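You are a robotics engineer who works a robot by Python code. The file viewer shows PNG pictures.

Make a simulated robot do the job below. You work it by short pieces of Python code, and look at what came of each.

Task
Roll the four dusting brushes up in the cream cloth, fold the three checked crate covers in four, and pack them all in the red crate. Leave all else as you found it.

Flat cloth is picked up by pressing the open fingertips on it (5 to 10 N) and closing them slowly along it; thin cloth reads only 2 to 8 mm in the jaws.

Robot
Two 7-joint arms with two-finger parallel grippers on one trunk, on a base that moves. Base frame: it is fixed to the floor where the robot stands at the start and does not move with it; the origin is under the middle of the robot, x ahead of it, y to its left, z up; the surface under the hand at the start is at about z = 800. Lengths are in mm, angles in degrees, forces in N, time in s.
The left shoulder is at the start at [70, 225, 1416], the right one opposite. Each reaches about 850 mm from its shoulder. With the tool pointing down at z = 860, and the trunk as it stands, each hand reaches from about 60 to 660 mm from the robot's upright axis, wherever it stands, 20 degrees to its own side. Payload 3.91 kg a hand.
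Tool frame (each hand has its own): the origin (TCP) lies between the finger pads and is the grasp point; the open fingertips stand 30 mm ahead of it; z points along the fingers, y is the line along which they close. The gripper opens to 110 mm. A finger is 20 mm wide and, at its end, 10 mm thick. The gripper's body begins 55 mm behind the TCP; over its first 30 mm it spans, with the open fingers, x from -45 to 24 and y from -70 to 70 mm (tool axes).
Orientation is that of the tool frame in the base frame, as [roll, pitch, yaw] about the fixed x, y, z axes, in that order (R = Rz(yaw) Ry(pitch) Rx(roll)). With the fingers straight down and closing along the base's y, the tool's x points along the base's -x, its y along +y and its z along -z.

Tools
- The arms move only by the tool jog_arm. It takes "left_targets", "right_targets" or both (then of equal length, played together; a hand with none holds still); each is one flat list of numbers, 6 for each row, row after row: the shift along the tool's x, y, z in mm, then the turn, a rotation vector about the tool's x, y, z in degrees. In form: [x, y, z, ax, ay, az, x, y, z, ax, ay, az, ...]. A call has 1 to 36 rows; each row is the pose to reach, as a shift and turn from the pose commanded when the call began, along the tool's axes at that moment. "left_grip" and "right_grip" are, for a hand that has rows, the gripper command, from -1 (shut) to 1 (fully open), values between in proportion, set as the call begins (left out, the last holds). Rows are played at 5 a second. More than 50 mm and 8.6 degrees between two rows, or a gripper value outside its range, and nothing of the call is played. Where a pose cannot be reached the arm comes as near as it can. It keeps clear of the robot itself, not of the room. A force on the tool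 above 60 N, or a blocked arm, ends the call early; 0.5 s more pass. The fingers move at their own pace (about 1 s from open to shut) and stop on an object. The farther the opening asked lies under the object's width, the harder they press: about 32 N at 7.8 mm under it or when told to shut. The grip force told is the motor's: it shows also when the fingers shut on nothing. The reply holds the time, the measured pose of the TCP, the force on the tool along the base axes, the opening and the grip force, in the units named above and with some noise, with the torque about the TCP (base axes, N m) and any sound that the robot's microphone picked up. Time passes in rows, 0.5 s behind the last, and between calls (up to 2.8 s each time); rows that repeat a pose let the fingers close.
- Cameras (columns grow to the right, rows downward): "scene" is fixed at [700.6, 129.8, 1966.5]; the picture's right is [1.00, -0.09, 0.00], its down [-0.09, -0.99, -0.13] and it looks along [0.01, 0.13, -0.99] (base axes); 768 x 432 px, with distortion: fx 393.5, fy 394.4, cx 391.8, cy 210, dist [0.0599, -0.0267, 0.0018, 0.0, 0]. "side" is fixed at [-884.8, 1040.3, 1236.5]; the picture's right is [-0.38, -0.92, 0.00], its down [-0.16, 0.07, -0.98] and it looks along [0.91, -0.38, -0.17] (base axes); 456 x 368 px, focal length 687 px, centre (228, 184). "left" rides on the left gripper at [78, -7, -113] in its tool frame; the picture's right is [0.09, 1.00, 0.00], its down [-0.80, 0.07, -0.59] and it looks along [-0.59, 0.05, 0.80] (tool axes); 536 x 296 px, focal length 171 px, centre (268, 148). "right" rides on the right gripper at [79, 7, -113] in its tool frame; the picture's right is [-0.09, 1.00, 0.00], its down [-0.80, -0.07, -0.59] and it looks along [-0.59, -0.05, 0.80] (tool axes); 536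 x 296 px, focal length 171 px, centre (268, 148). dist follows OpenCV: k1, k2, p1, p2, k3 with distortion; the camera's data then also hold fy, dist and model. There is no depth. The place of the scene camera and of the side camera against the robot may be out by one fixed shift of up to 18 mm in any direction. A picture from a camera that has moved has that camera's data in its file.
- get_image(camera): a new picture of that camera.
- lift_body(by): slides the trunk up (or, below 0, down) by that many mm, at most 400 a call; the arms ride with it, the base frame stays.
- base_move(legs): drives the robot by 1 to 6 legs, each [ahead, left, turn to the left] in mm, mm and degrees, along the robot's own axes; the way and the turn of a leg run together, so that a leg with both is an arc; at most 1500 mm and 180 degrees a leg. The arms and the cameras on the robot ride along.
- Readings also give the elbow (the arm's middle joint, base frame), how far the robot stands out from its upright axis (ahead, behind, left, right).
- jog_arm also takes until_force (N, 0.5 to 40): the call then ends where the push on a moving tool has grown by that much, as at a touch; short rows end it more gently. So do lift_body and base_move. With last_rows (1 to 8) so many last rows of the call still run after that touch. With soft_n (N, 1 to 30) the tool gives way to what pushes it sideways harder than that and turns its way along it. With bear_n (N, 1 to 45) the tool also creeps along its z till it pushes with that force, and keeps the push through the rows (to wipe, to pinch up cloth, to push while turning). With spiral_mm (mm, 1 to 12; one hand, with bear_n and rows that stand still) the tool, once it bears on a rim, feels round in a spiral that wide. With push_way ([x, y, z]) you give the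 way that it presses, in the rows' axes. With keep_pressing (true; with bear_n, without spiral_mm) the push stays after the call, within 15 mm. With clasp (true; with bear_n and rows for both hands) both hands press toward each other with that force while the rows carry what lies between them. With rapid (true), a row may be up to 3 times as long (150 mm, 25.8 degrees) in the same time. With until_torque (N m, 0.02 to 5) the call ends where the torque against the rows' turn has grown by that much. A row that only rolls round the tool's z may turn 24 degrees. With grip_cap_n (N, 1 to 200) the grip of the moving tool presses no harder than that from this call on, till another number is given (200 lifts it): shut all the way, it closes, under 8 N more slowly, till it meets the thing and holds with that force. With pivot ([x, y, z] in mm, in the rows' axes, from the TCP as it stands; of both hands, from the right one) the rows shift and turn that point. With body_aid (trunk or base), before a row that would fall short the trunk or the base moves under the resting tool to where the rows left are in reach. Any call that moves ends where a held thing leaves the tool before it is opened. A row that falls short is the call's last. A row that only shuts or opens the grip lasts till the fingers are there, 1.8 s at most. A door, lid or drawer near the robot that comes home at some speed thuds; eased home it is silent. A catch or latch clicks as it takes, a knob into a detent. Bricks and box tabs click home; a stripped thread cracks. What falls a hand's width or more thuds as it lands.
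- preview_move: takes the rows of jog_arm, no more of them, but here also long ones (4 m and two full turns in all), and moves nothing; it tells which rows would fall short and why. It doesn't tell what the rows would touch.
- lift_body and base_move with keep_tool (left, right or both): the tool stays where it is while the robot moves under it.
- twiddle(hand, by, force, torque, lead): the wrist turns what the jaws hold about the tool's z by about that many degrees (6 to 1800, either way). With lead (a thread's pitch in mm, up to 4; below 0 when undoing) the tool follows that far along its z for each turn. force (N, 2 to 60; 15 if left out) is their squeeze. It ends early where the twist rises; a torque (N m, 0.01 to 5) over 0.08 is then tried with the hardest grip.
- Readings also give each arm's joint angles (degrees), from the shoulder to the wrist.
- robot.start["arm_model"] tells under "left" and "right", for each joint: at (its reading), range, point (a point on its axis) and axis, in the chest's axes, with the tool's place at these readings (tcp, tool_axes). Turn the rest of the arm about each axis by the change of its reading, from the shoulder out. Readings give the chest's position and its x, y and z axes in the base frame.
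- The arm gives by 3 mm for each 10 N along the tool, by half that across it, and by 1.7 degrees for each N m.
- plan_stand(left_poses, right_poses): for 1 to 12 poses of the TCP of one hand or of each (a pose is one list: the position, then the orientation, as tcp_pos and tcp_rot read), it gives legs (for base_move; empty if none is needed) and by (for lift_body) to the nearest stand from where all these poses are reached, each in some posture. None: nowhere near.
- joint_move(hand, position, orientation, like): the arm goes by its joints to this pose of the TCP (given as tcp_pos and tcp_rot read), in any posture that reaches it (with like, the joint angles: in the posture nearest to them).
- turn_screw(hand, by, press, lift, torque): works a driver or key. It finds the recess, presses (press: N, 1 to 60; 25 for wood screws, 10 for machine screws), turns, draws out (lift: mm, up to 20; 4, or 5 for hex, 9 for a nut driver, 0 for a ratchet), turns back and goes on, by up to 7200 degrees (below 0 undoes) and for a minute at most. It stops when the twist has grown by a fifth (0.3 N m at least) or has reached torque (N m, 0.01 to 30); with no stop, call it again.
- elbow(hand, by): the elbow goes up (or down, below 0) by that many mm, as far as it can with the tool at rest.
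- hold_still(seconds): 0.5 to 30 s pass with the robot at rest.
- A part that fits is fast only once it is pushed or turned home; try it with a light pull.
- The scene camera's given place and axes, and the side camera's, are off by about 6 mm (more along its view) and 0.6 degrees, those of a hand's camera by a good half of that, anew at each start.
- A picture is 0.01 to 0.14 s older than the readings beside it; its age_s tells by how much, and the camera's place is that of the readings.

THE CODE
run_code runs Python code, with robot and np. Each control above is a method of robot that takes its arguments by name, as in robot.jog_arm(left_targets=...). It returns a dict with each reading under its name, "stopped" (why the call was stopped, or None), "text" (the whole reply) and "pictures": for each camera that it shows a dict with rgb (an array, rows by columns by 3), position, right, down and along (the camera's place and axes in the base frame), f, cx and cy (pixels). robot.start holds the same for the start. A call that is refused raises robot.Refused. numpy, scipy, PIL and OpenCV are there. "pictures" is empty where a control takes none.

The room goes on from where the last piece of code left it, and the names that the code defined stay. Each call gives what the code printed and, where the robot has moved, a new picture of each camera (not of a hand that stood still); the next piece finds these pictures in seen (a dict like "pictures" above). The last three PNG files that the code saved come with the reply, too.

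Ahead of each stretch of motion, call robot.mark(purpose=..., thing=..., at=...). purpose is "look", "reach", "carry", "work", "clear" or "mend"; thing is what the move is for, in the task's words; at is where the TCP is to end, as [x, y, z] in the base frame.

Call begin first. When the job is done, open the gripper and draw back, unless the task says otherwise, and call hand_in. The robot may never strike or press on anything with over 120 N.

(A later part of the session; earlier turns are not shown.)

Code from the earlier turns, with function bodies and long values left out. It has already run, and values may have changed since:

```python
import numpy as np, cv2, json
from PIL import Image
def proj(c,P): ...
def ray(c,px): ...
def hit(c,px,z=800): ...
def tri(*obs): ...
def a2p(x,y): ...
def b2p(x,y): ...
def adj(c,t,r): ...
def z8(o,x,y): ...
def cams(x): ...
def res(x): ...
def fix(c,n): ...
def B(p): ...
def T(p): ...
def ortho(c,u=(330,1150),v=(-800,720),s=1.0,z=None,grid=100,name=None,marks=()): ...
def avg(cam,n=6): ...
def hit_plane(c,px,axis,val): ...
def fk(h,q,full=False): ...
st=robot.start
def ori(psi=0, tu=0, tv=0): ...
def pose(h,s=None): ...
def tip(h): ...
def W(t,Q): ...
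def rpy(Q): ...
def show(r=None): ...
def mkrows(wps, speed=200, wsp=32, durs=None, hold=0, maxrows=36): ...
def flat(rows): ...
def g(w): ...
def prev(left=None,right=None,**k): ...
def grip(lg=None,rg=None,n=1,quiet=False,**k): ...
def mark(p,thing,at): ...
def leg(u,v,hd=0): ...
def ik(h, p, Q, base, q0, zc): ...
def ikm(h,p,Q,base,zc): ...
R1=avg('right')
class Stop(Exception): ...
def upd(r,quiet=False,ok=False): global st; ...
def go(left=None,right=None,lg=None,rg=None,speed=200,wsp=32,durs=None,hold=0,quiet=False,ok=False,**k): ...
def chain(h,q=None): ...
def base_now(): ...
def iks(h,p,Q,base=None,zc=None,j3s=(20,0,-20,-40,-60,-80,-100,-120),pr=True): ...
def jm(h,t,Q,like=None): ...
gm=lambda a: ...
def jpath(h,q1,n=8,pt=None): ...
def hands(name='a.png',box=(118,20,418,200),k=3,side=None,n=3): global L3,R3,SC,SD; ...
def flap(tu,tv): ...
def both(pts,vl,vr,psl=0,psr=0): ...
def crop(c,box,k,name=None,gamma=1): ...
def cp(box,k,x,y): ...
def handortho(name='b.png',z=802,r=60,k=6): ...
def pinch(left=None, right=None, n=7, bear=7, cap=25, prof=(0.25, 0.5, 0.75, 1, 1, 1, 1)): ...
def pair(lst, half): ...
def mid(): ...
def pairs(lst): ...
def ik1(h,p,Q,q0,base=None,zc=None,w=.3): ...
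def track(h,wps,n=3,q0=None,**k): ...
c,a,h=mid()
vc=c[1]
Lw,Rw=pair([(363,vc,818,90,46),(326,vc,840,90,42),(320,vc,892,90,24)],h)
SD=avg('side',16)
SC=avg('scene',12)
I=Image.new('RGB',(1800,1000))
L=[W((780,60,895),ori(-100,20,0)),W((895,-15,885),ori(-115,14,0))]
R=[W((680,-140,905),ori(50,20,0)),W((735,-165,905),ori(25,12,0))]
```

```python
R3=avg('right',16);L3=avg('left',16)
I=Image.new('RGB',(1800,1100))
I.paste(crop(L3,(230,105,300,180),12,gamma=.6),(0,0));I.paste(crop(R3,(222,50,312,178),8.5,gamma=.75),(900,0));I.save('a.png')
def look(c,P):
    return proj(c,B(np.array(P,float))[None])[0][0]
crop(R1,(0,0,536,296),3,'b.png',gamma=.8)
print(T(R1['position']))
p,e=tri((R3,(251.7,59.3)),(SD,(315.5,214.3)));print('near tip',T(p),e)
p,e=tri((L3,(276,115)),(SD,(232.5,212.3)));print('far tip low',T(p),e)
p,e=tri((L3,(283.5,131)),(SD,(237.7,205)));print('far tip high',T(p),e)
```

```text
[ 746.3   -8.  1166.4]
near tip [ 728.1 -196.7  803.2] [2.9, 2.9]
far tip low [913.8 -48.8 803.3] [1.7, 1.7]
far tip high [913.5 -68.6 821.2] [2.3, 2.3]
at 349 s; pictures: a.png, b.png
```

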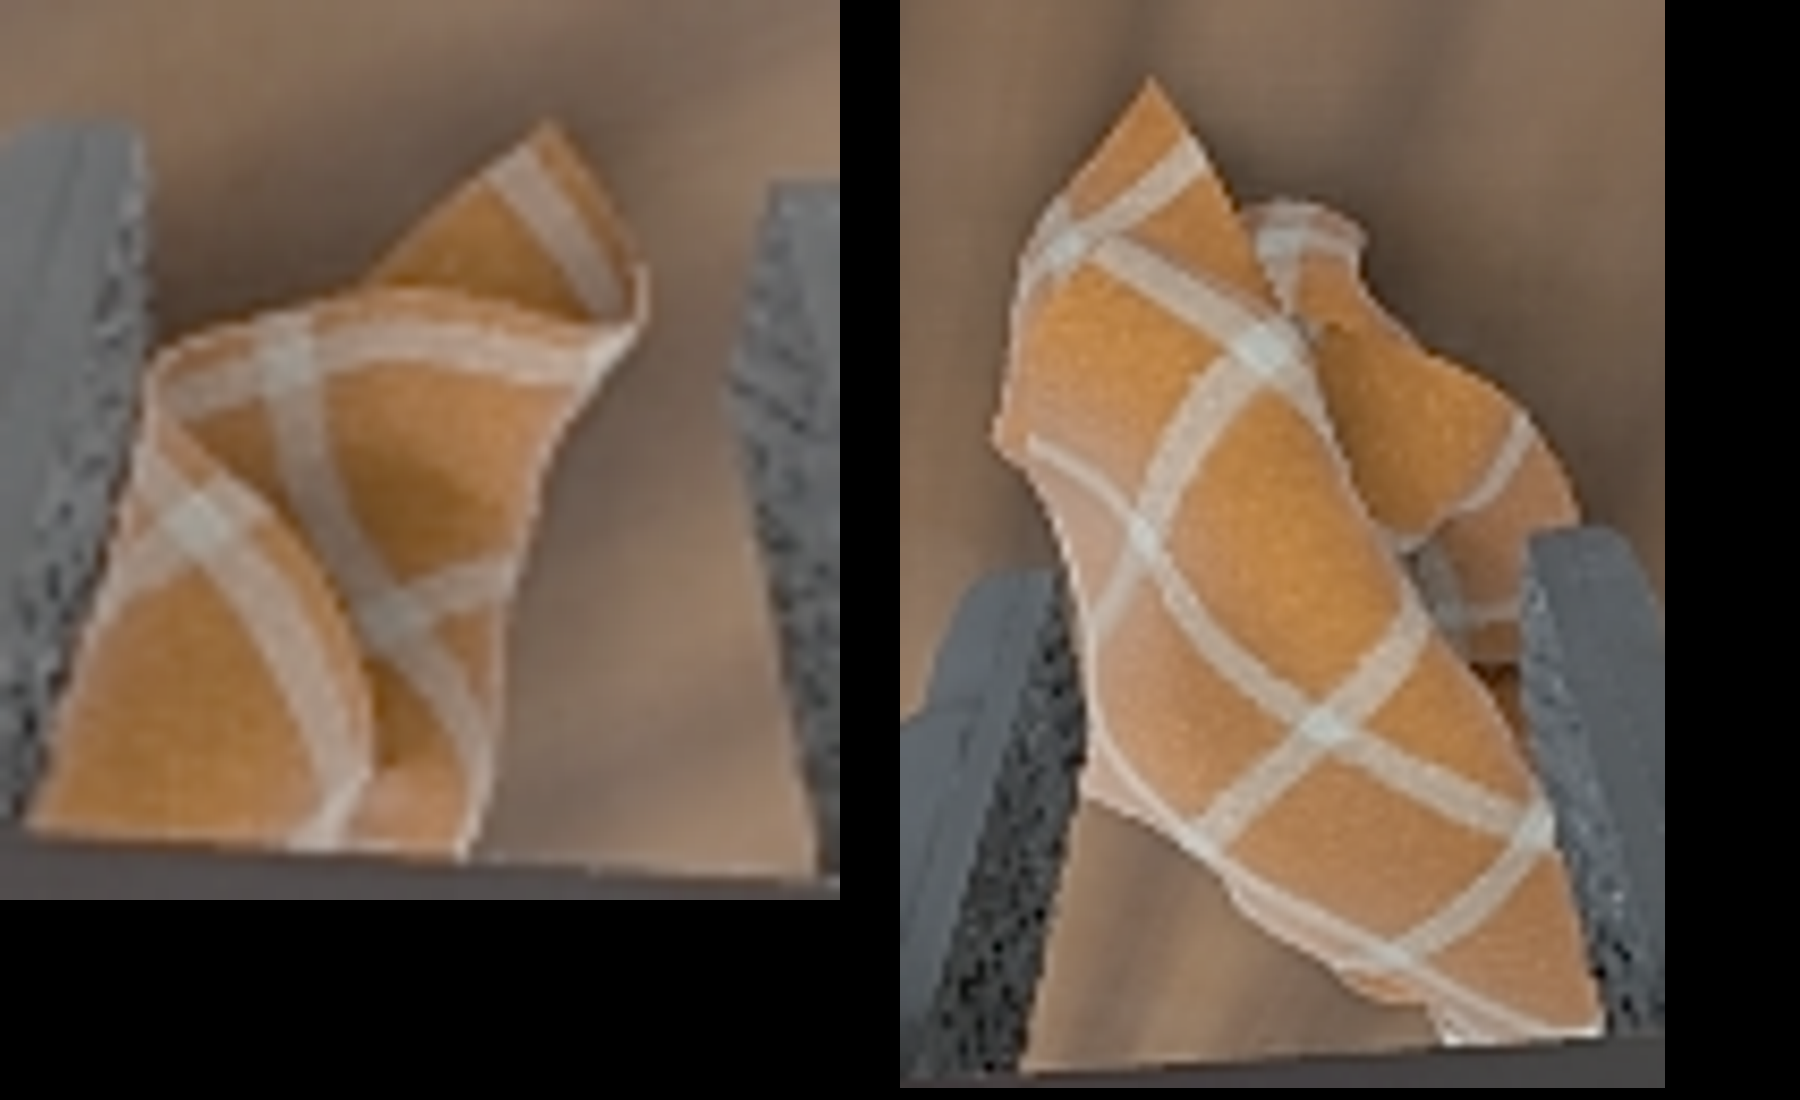

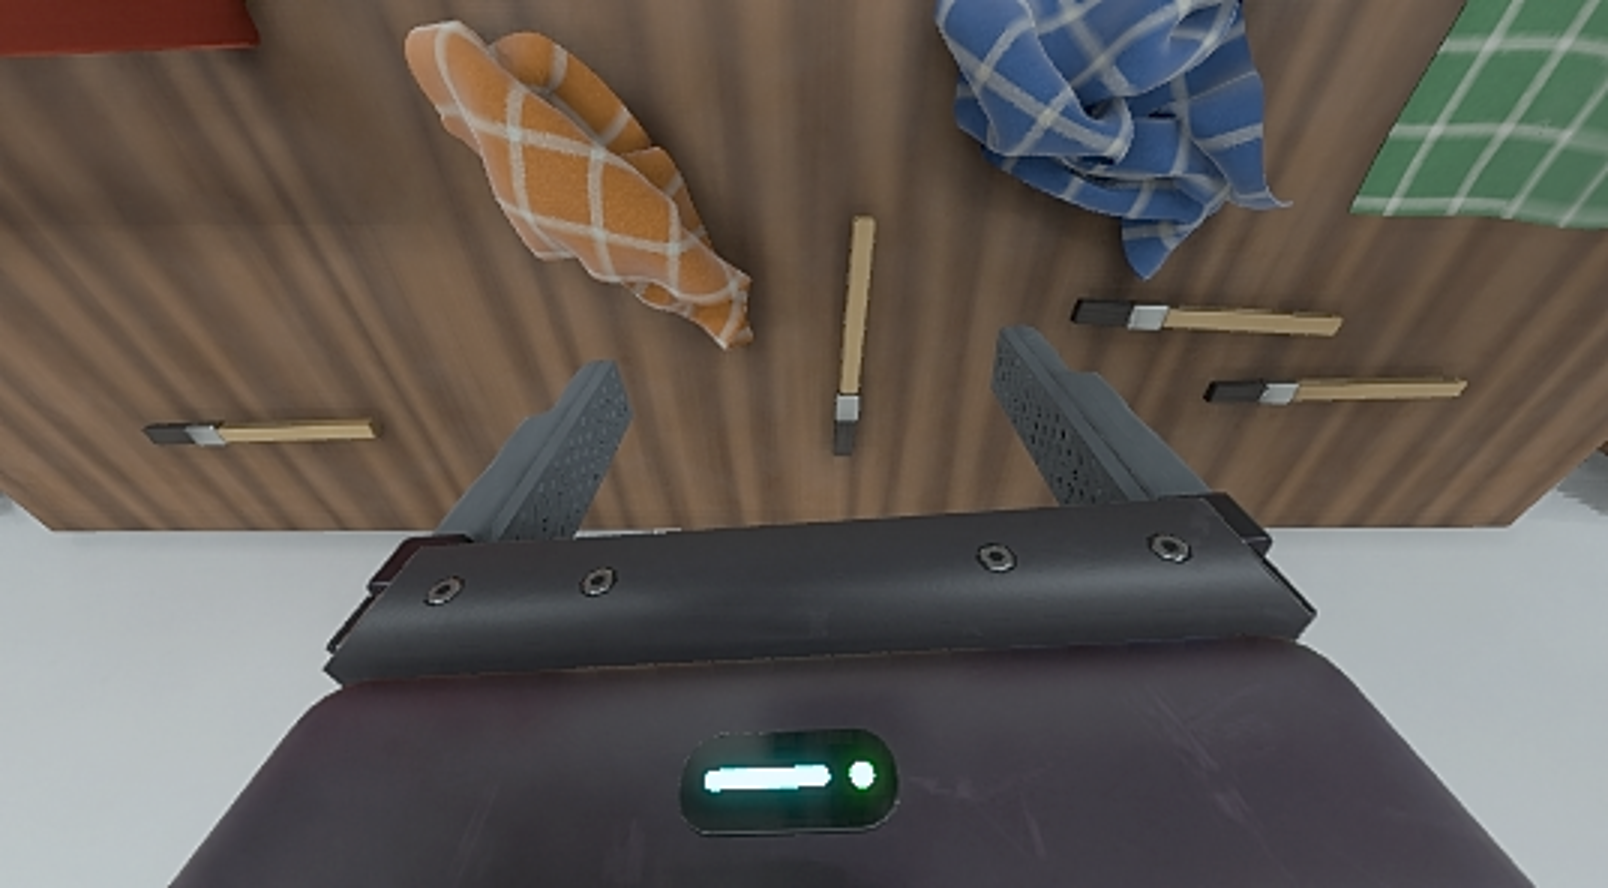

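```python
Q=ori(-134,9,-3)
mark('reach','orange checked crate cover',(895,-71,834))
go([W((896,-66,850),ori(-130,10,-2)),W((899,-73,829),Q)],lg=35,speed=[120,70])
hands('a.png',box=(193,70,343,180),k=6,side=(200,160,340,240),n=6)
handortho('b.png',z=812,r=50,k=8)
```

```text
left tip [900.4 -72.8 829.6] z [ 16  -5 -99] x [69 72  8] w 35.0 gf 0.0 F [1.5 0.9 1. ] q [ 36  -1 -36  46 -37 -62 -66] elb [ 583.  119. 1156.]
right tip [ 734.4 -165.6  905.2] z [ 21   0 -98] x [-89 -42 -19] w 46.2 gf 0.0 F [-0.8  0.9  0. ] q [ -4  11 -37 107  26 -88 -13] elb [ 388. -356. 1091.]
t 351.2 base [321.5 -83.2] -0.5 chest z 1388.0 stopped None
["left joints allow a turn about the tool's z of: [200.0, -80.0]", 'stops so far: 4']
at 351 s; pictures: scene, left, side, a.png, b.png
```

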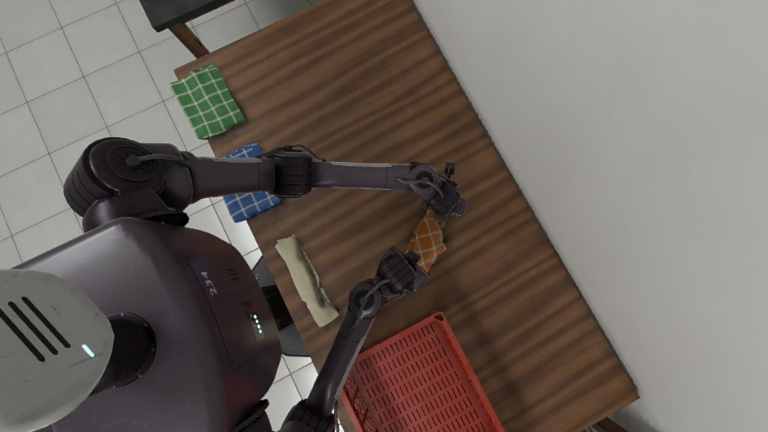

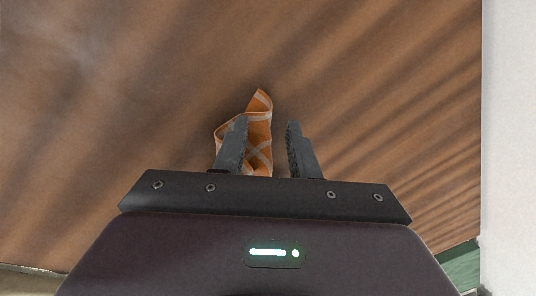

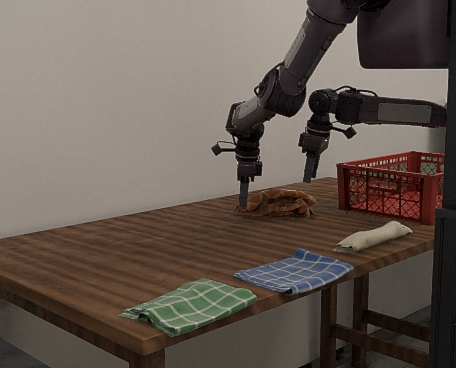

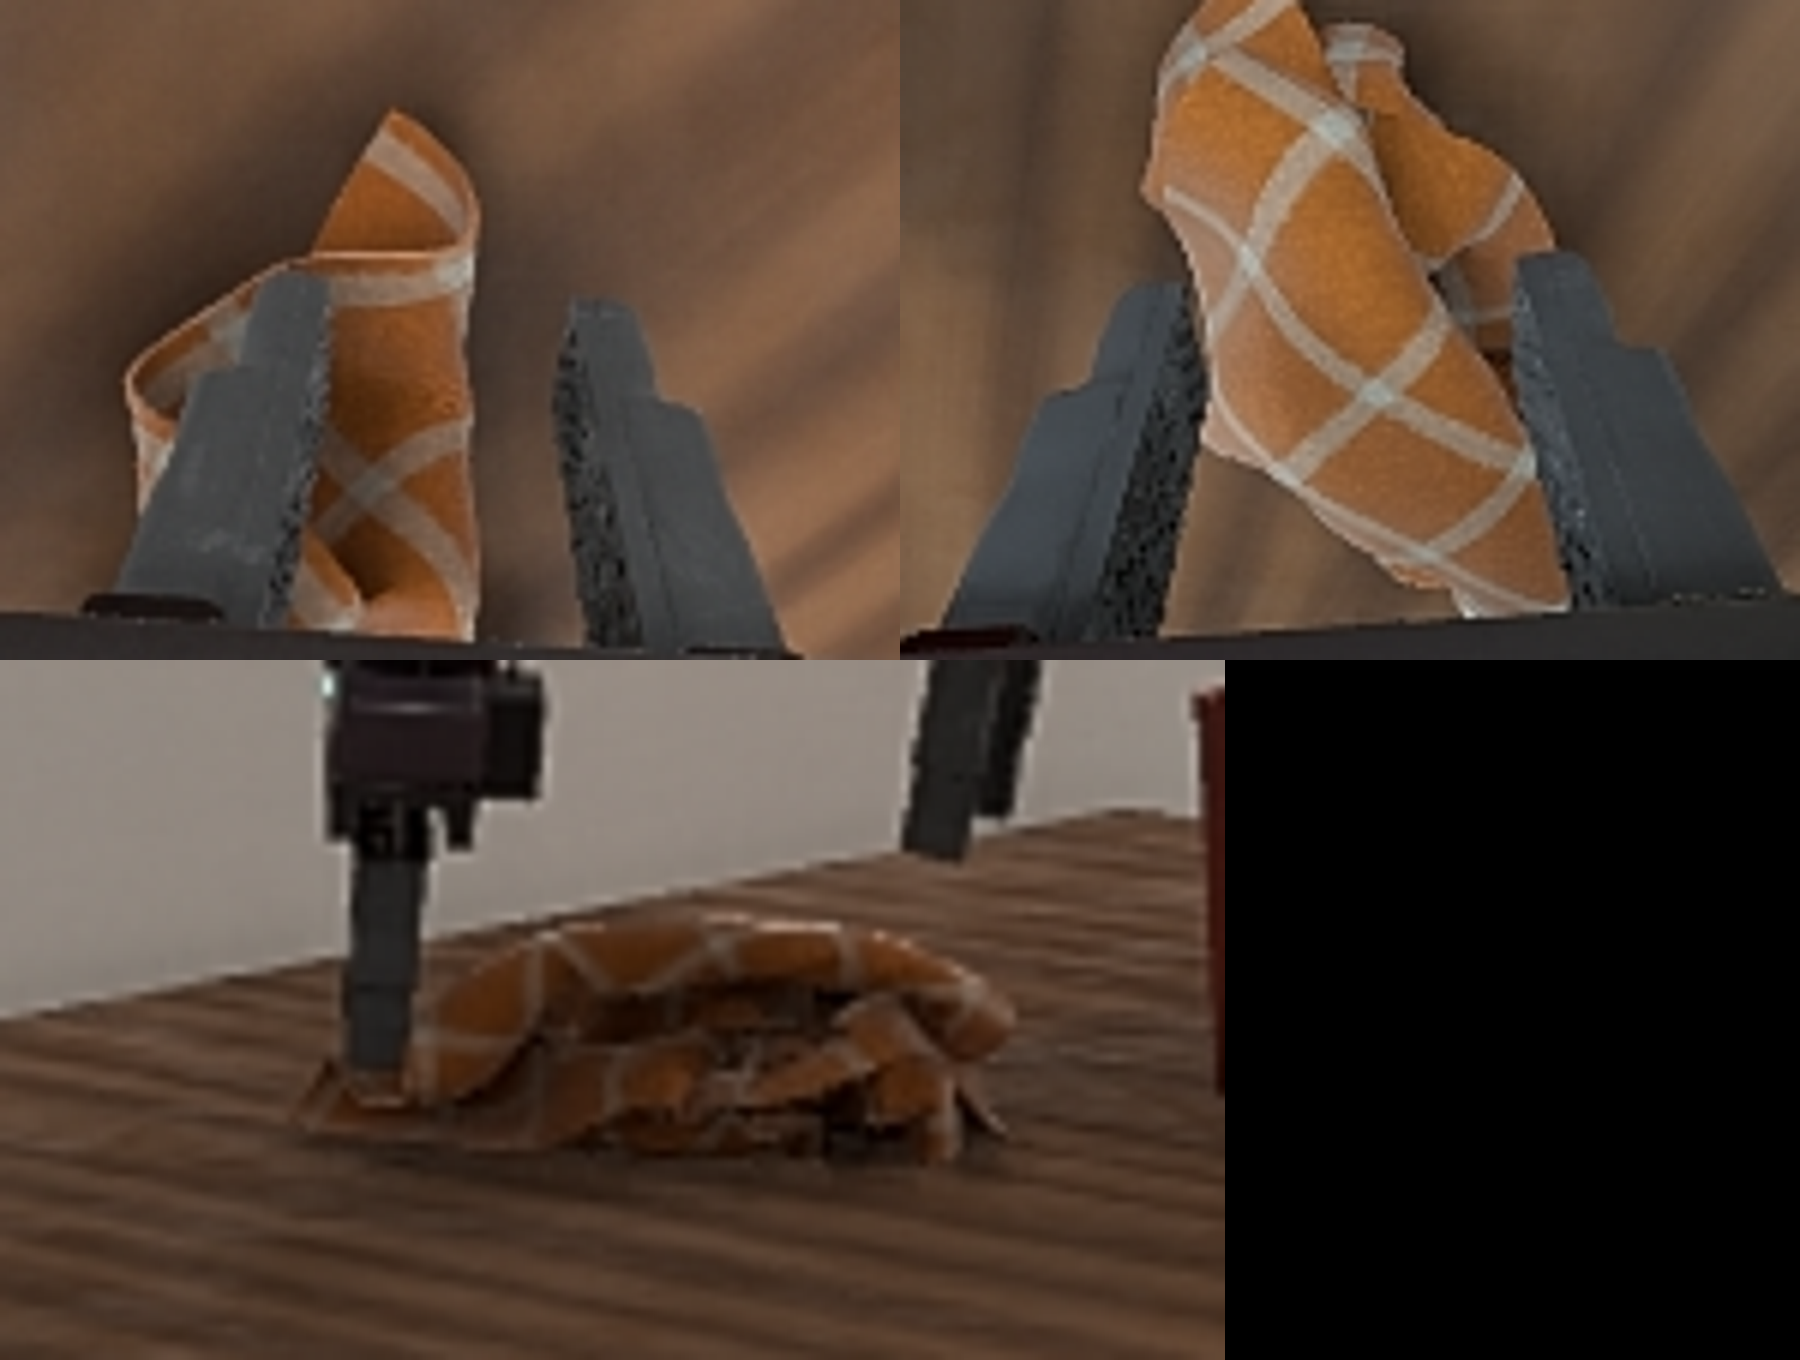

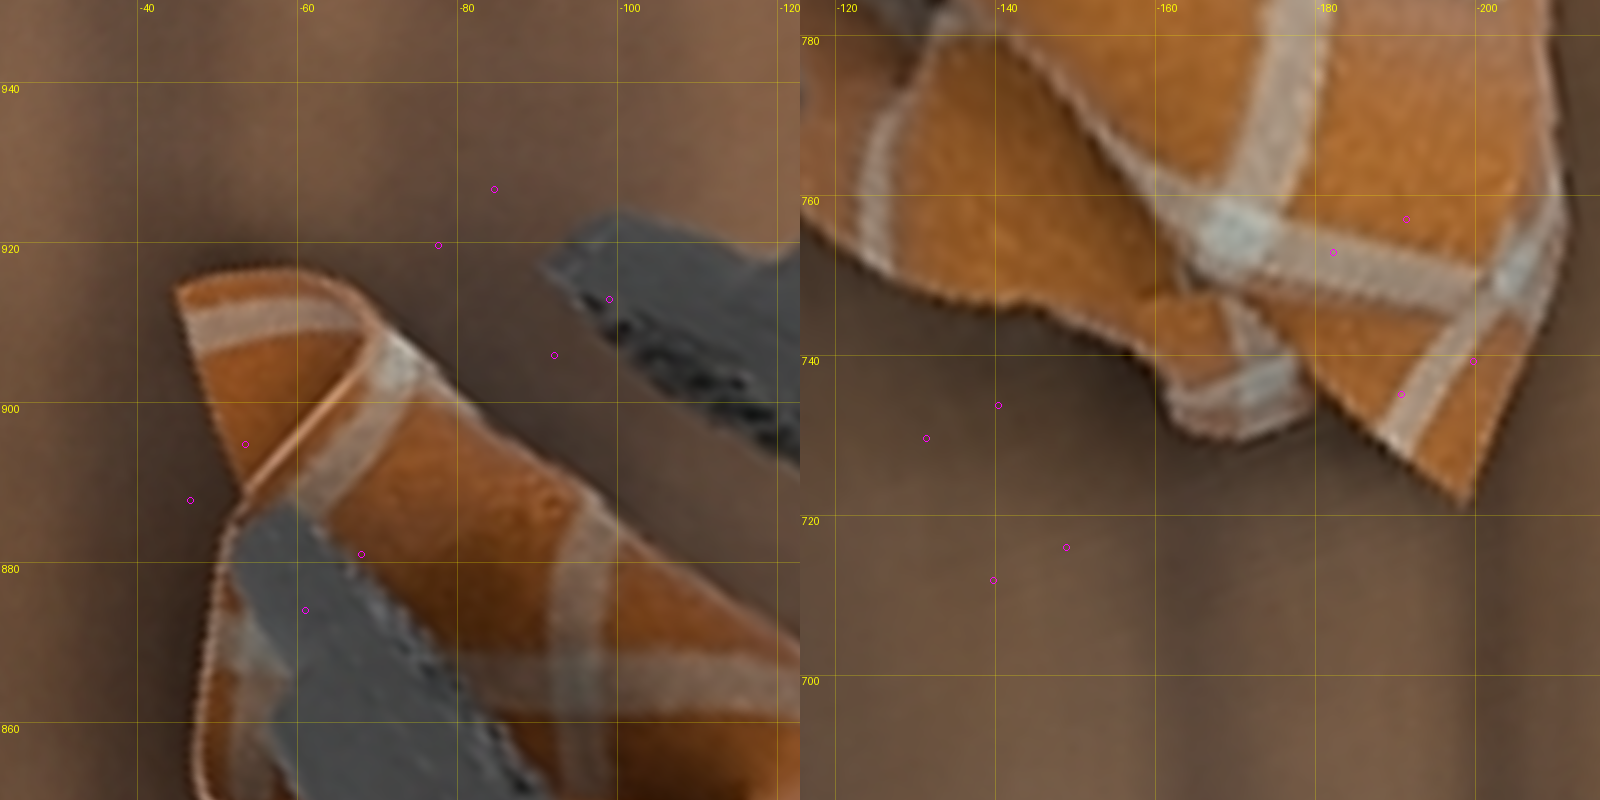

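```python
go([W((897.5,-76,806),Q)],speed=50,quiet=True)
grip(lg=0,grip_cap_n=32)
assert 1.2<st['left_grip_width']<10
L=[W((897,-60,850),ori(-130,12,0)),W((880,95,905),ori(-100,20,0))]
track('left',L,1)
mark('work','orange checked crate cover',(870,95,933))
go(L,speed=130)
hands('a.png',box=(68,0,468,296),k=2,side=(170,150,340,250),n=6)
ortho(SC,(680,980),(-260,180),2.8,z=820,grid=50,name='b.png')
```

```text
left tip [897.7 -76.2 806.9] z [ 15  -6 -99] x [70 72  7] w 2.2 gf 32.1 F [ 2.  -1.2  2.4] q [ 37  -3 -38  39 -34 -57 -69] elb [ 588.  111. 1160.]
right tip [ 734.5 -165.6  905.4] z [ 21   0 -98] x [-89 -42 -19] w 46.2 gf 0.2 F [-1.   1.  -0.1] q [ -3  11 -37 107  26 -88 -13] elb [ 388. -356. 1091.]
t 353.4 base [321.5 -83.2] -0.5 chest z 1388.0 stopped None
["left joints allow a turn about the tool's z of: [200.0, -70.0]", 'stops so far: 4']
l [ 33   1 -36  54 -36 -67 -62] 0.0 [ 571.  132. 1147.]
l [ 11  12 -11  87 -36 -73 -51] 0.0 [ 471.  197. 1105.]
left tip [879.1  94.9 904.2] z [ 34   0 -94] x [16 98  6] w 2.2 gf 32.1 F [ 1.8 -1.4 -1.5] q [ 11  13 -12  88 -40 -73 -48] elb [ 471.  204. 1105.]
right tip [ 734.4 -164.8  905.4] z [ 21   0 -98] x [-89 -42 -19] w 46.2 gf 0.1 F [-0.8  1.   0.1] q [ -3  11 -37 107  26 -88 -13] elb [ 388. -356. 1091.]
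t 356.4 base [321.5 -83.2] -0.5 chest z 1387.8 stopped None
["left joints allow a turn about the tool's z of: [230.0, -160.0]", 'stops so far: 4']
at 357 s; pictures: scene, left, side, a.png, b.png
```

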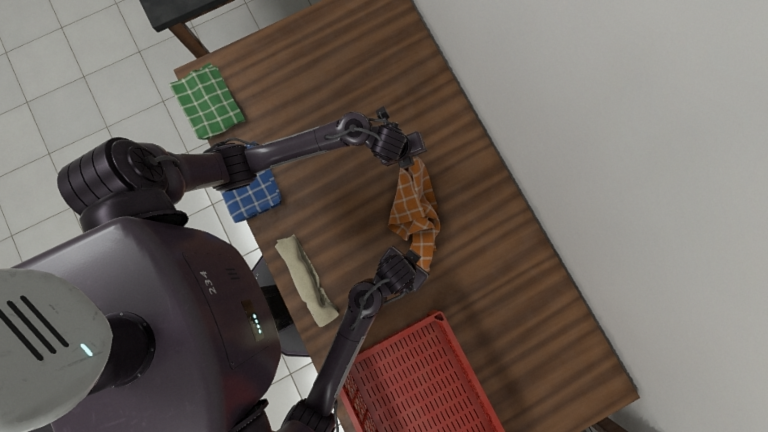

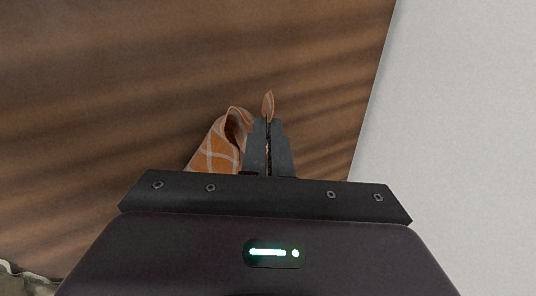

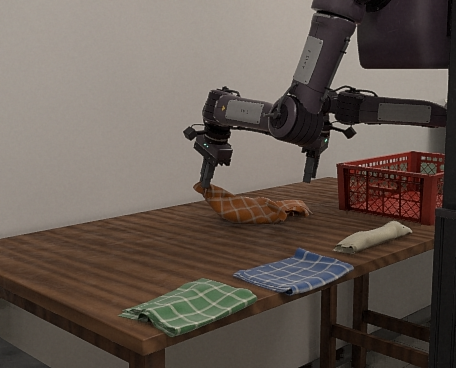

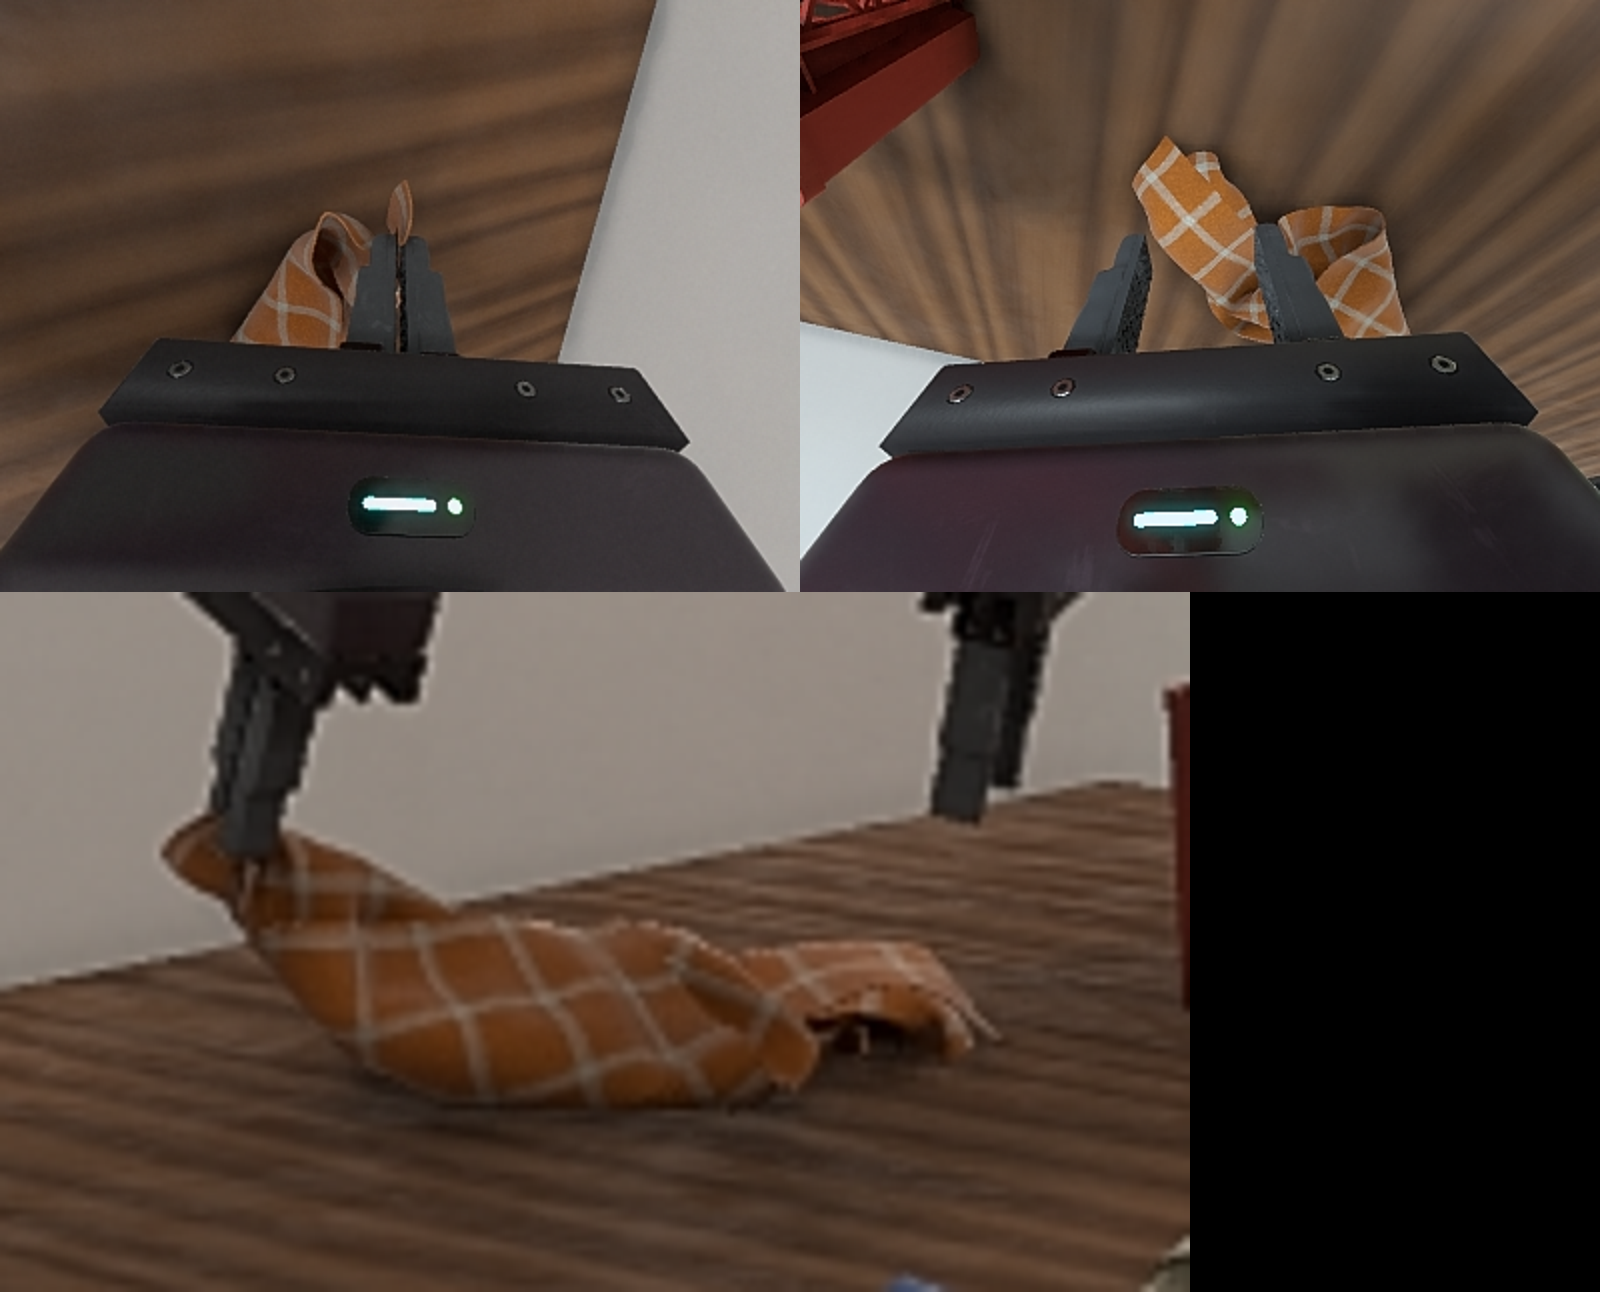

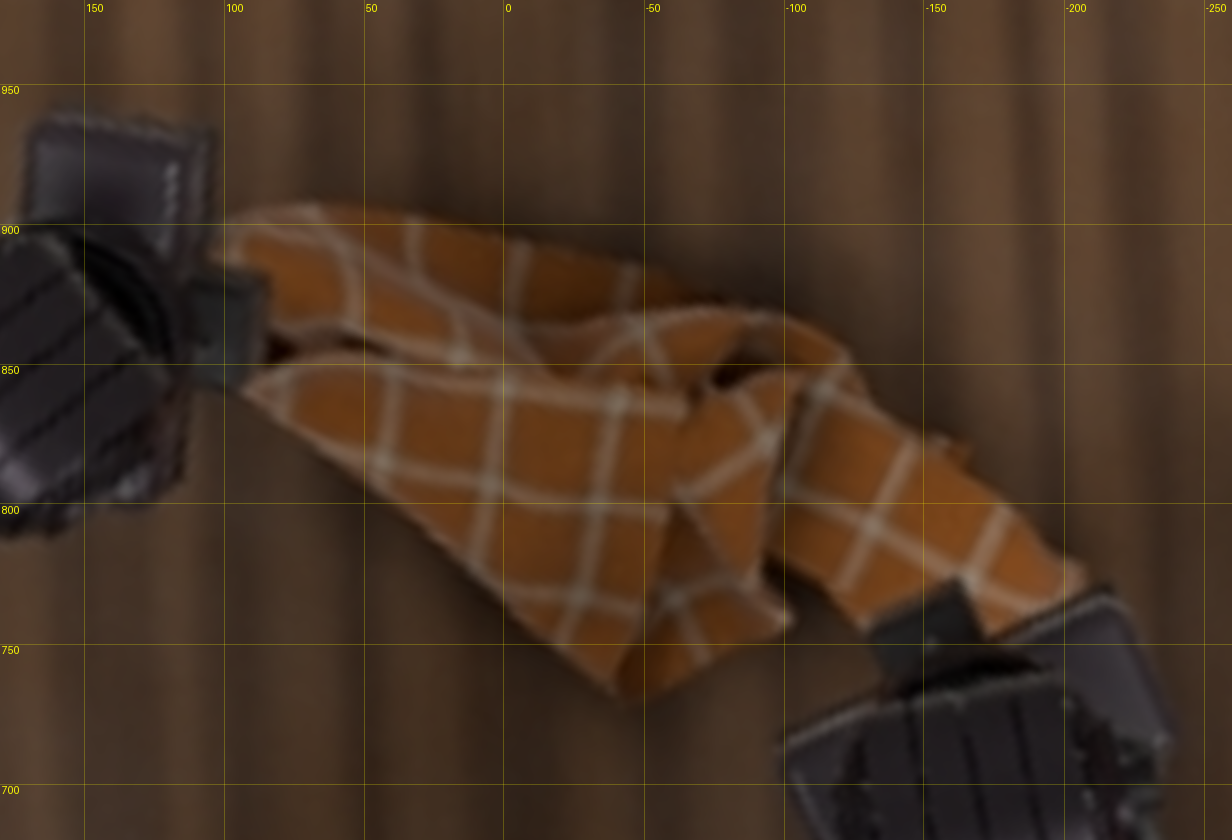

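```python
show()
hands('h.png')
ortho(SC,(560,1000),(-300,200),2.0,z=815,name='o.png')
import inspect
```

```text
left tip [879.1  94.9 904.2] z [ 34   0 -94] x [16 98  6] w 2.2 gf 32.1 F [ 1.8 -1.4 -1.5] q [ 11  13 -12  88 -40 -73 -48] elb [ 471.  204. 1105.]
right tip [ 734.4 -164.8  905.4] z [ 21   0 -98] x [-89 -42 -19] w 46.2 gf 0.1 F [-0.8  1.   0.1] q [ -3  11 -37 107  26 -88 -13] elb [ 388. -356. 1091.]
t 356.4 base [321.5 -83.2] -0.5 chest z 1387.8 stopped None
["left joints allow a turn about the tool's z of: [230.0, -160.0]", 'stops so far: 4']
at 357 s; pictures: h.png, o.png
```

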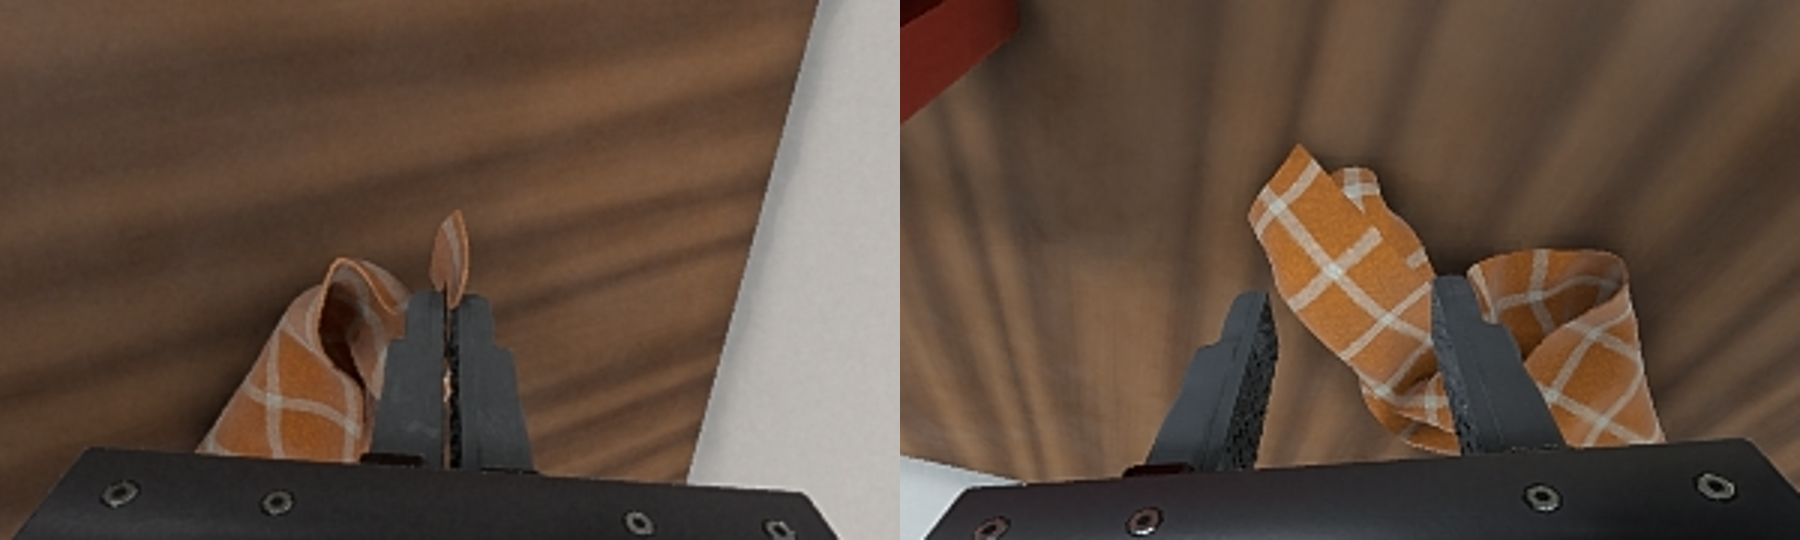

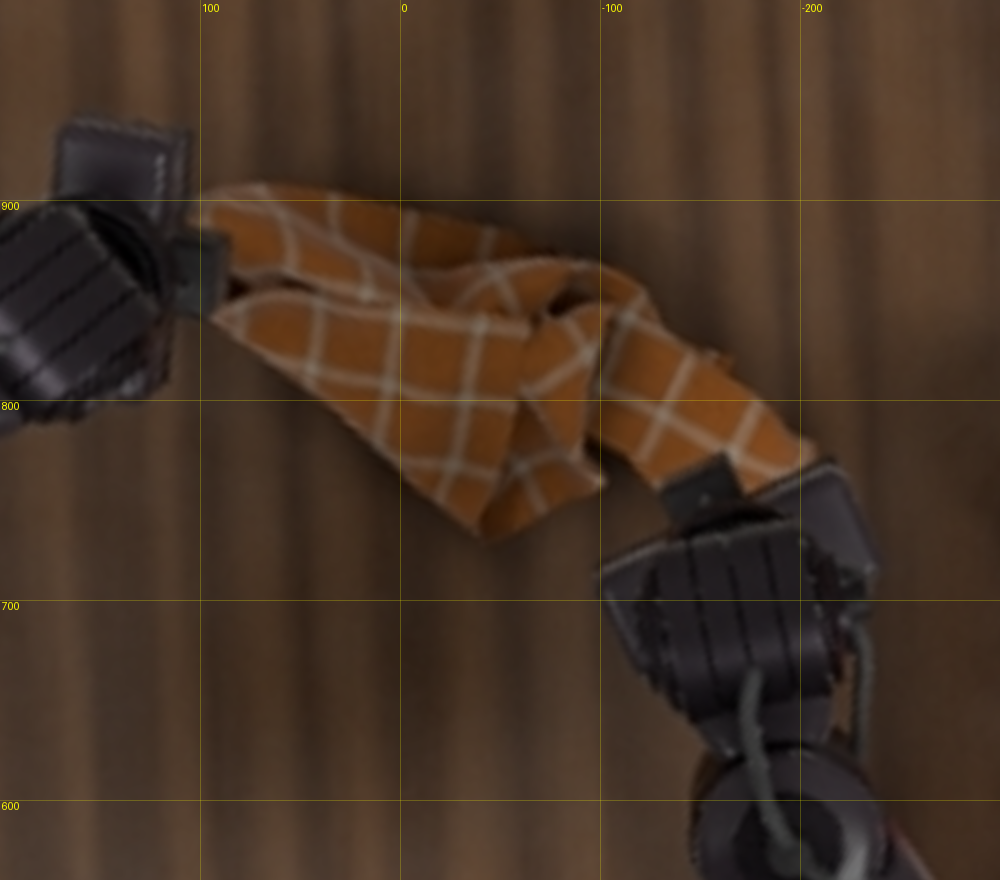

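```python
SC=avg('scene',8);SD=avg('side',8)
for z in (805,830,860):
    print(z,proj(SD,B(np.array([836,-65,z])))[0],proj(SC,B(np.array([836,-65,z])))[0])
p=proj(SD,B(np.array([836,-65,830.])))[0]
crop(SD,(int(p[0]-70),int(p[1]-45),int(p[0]+50),int(p[1]+30)),10,'a.png')
p=proj(SC,B(np.array([836,-40,830.])))[0]
crop(SC,(int(p[0]-65),int(p[1]-45),int(p[0]+65),int(p[1]+45)),10,'b.png')
Image.fromarray(R3['rgb']).resize((1608,888),Image.BICUBIC).save('c.png')
```

```text
805 [255.9 215.3] [423.6 216.6]
830 [255.9 206.4] [424.2 215.5]
860 [256.  195.8] [425.1 214.2]
at 357 s; pictures: a.png, b.png, c.png
```

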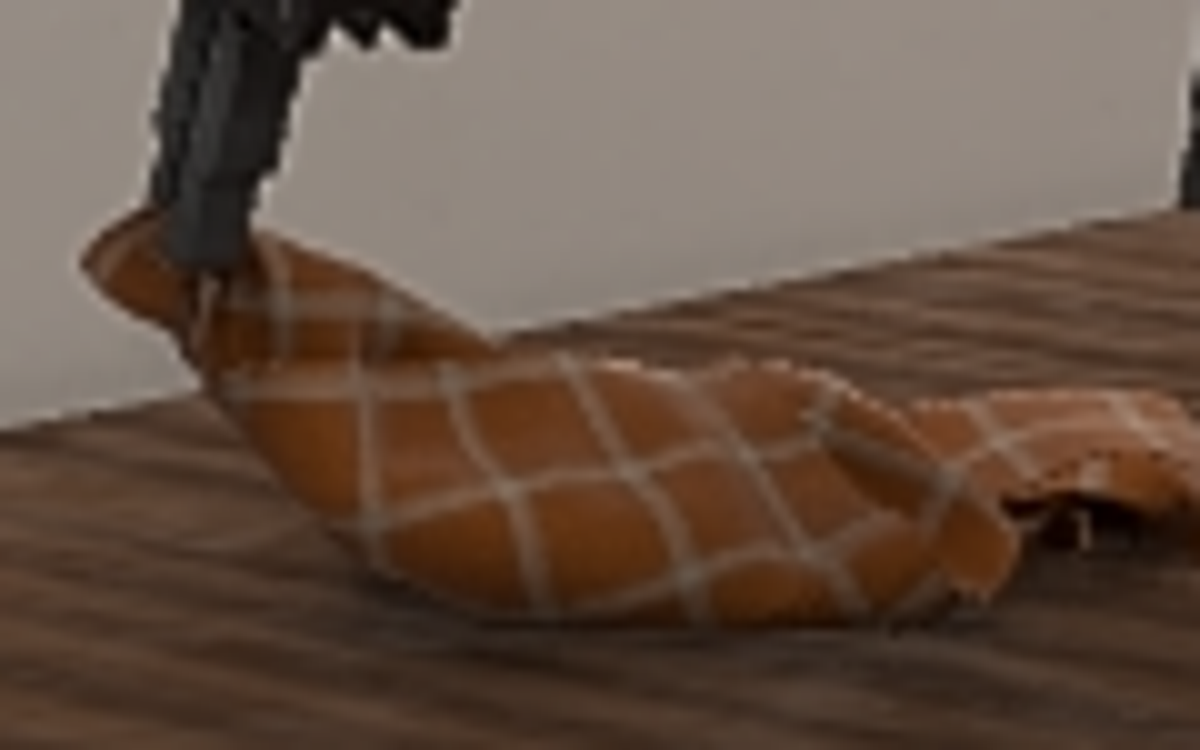

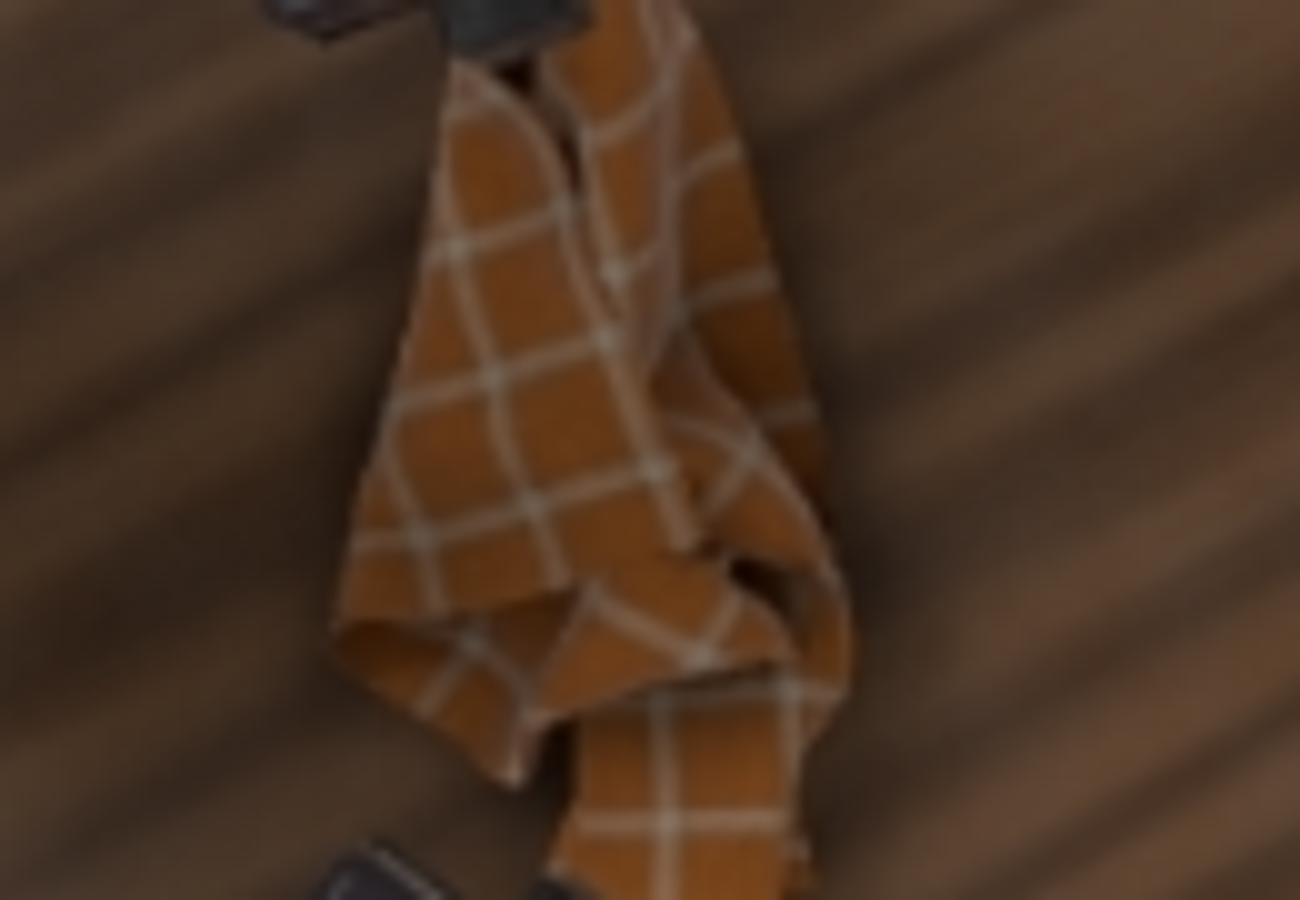

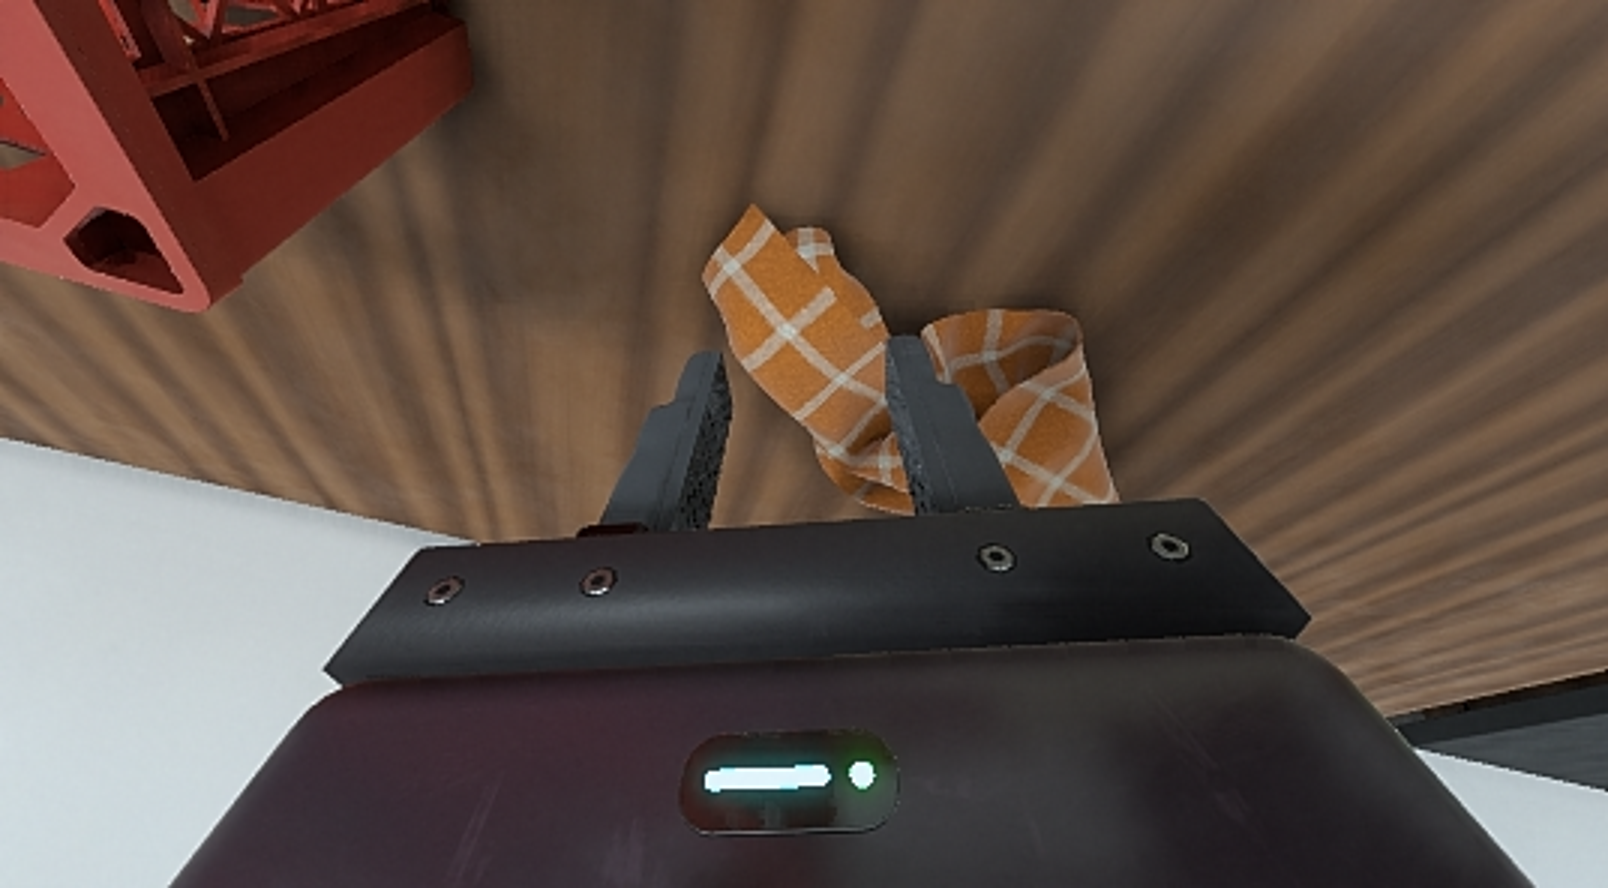

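```python
Lw=[W((872,62,1020),ori(-55,30)),W((865,0,1185),ori(0,48))]
Rw=[W((712,-160,950),ori(20,35)),W((700,-130,990),ori(12,62))]
track('left',Lw,6);track('right',Rw,6)
print(prev(left=Lw,right=Rw))
```

```text
l [ 10  11 -10  91 -37 -75 -44] 0.0 [ 465.  194. 1102.]
l [  8   9  -9  95 -35 -77 -40] 0.0 [ 457.  185. 1099.]
l [  7   8  -8  99 -31 -78 -36] 0.0 [ 451.  179. 1096.]
l [  6   7  -9 103 -27 -80 -31] 0.0 [ 446.  175. 1095.]
l [  6   8 -11 106 -23 -82 -26] 0.0 [ 444.  175. 1095.]
l [  6   8 -13 109 -19 -84 -21] 0.0 [ 445.  179. 1095.]
l [  6   8 -14 113 -14 -84 -15] 0.0 [ 443.  176. 1095.]
l [  6   9 -17 116 -10 -85  -7] 0.0 [ 446.  180. 1096.]
l [  8  11 -21 120  -5 -86   1] 0.0 [ 454.  191. 1099.]
l [ 11  15 -26 122   0 -88  11] 0.0 [ 470.  207. 1106.]
l [ 16  19 -32 124   5 -90  23] 0.0 [ 492.  225. 1118.]
l [ 23  22 -38 125   8 -93  36] 0.0 [ 519.  240. 1135.]
r [ -4  14 -40 109  28 -85 -11] 0.0 [ 385. -370. 1093.]
r [ -4  18 -44 112  31 -82  -8] 0.0 [ 385. -390. 1097.]
r [ -2  23 -49 115  34 -80  -4] 0.0 [ 390. -411. 1104.]
r [  1  27 -57 117  40 -77  -1] 0.0 [ 404. -434. 1114.]
r [  7  32 -67 118  48 -75   2] 0.0 [ 427. -453. 1125.]
r [ 14  34 -79 119  60 -74   1] 0.0 [ 456. -463. 1137.]
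r [ 17  32 -86 118  74 -69  -6] 0.0 [ 469. -454. 1135.]
r [ 17  30 -89 117  82 -63 -10] 0.0 [ 467. -443. 1129.]
r [ 10  28 -85 117  83 -54 -14] 0.0 [ 439. -433. 1117.]
r [  6  26 -83 116  83 -46 -14] 0.0 [ 420. -425. 1111.]
r [  3  25 -83 115  83 -39 -14] 0.0 [ 406. -419. 1107.]
r [  0  24 -83 114  83 -32 -12] 0.0 [ 394. -413. 1105.]
18 rows: every row is in reach
{'stopped': None, 'text': 'every row is in reach', 'every row is in reach': '', 'pictures': {}}
at 357 s; pictures: scene, side
```

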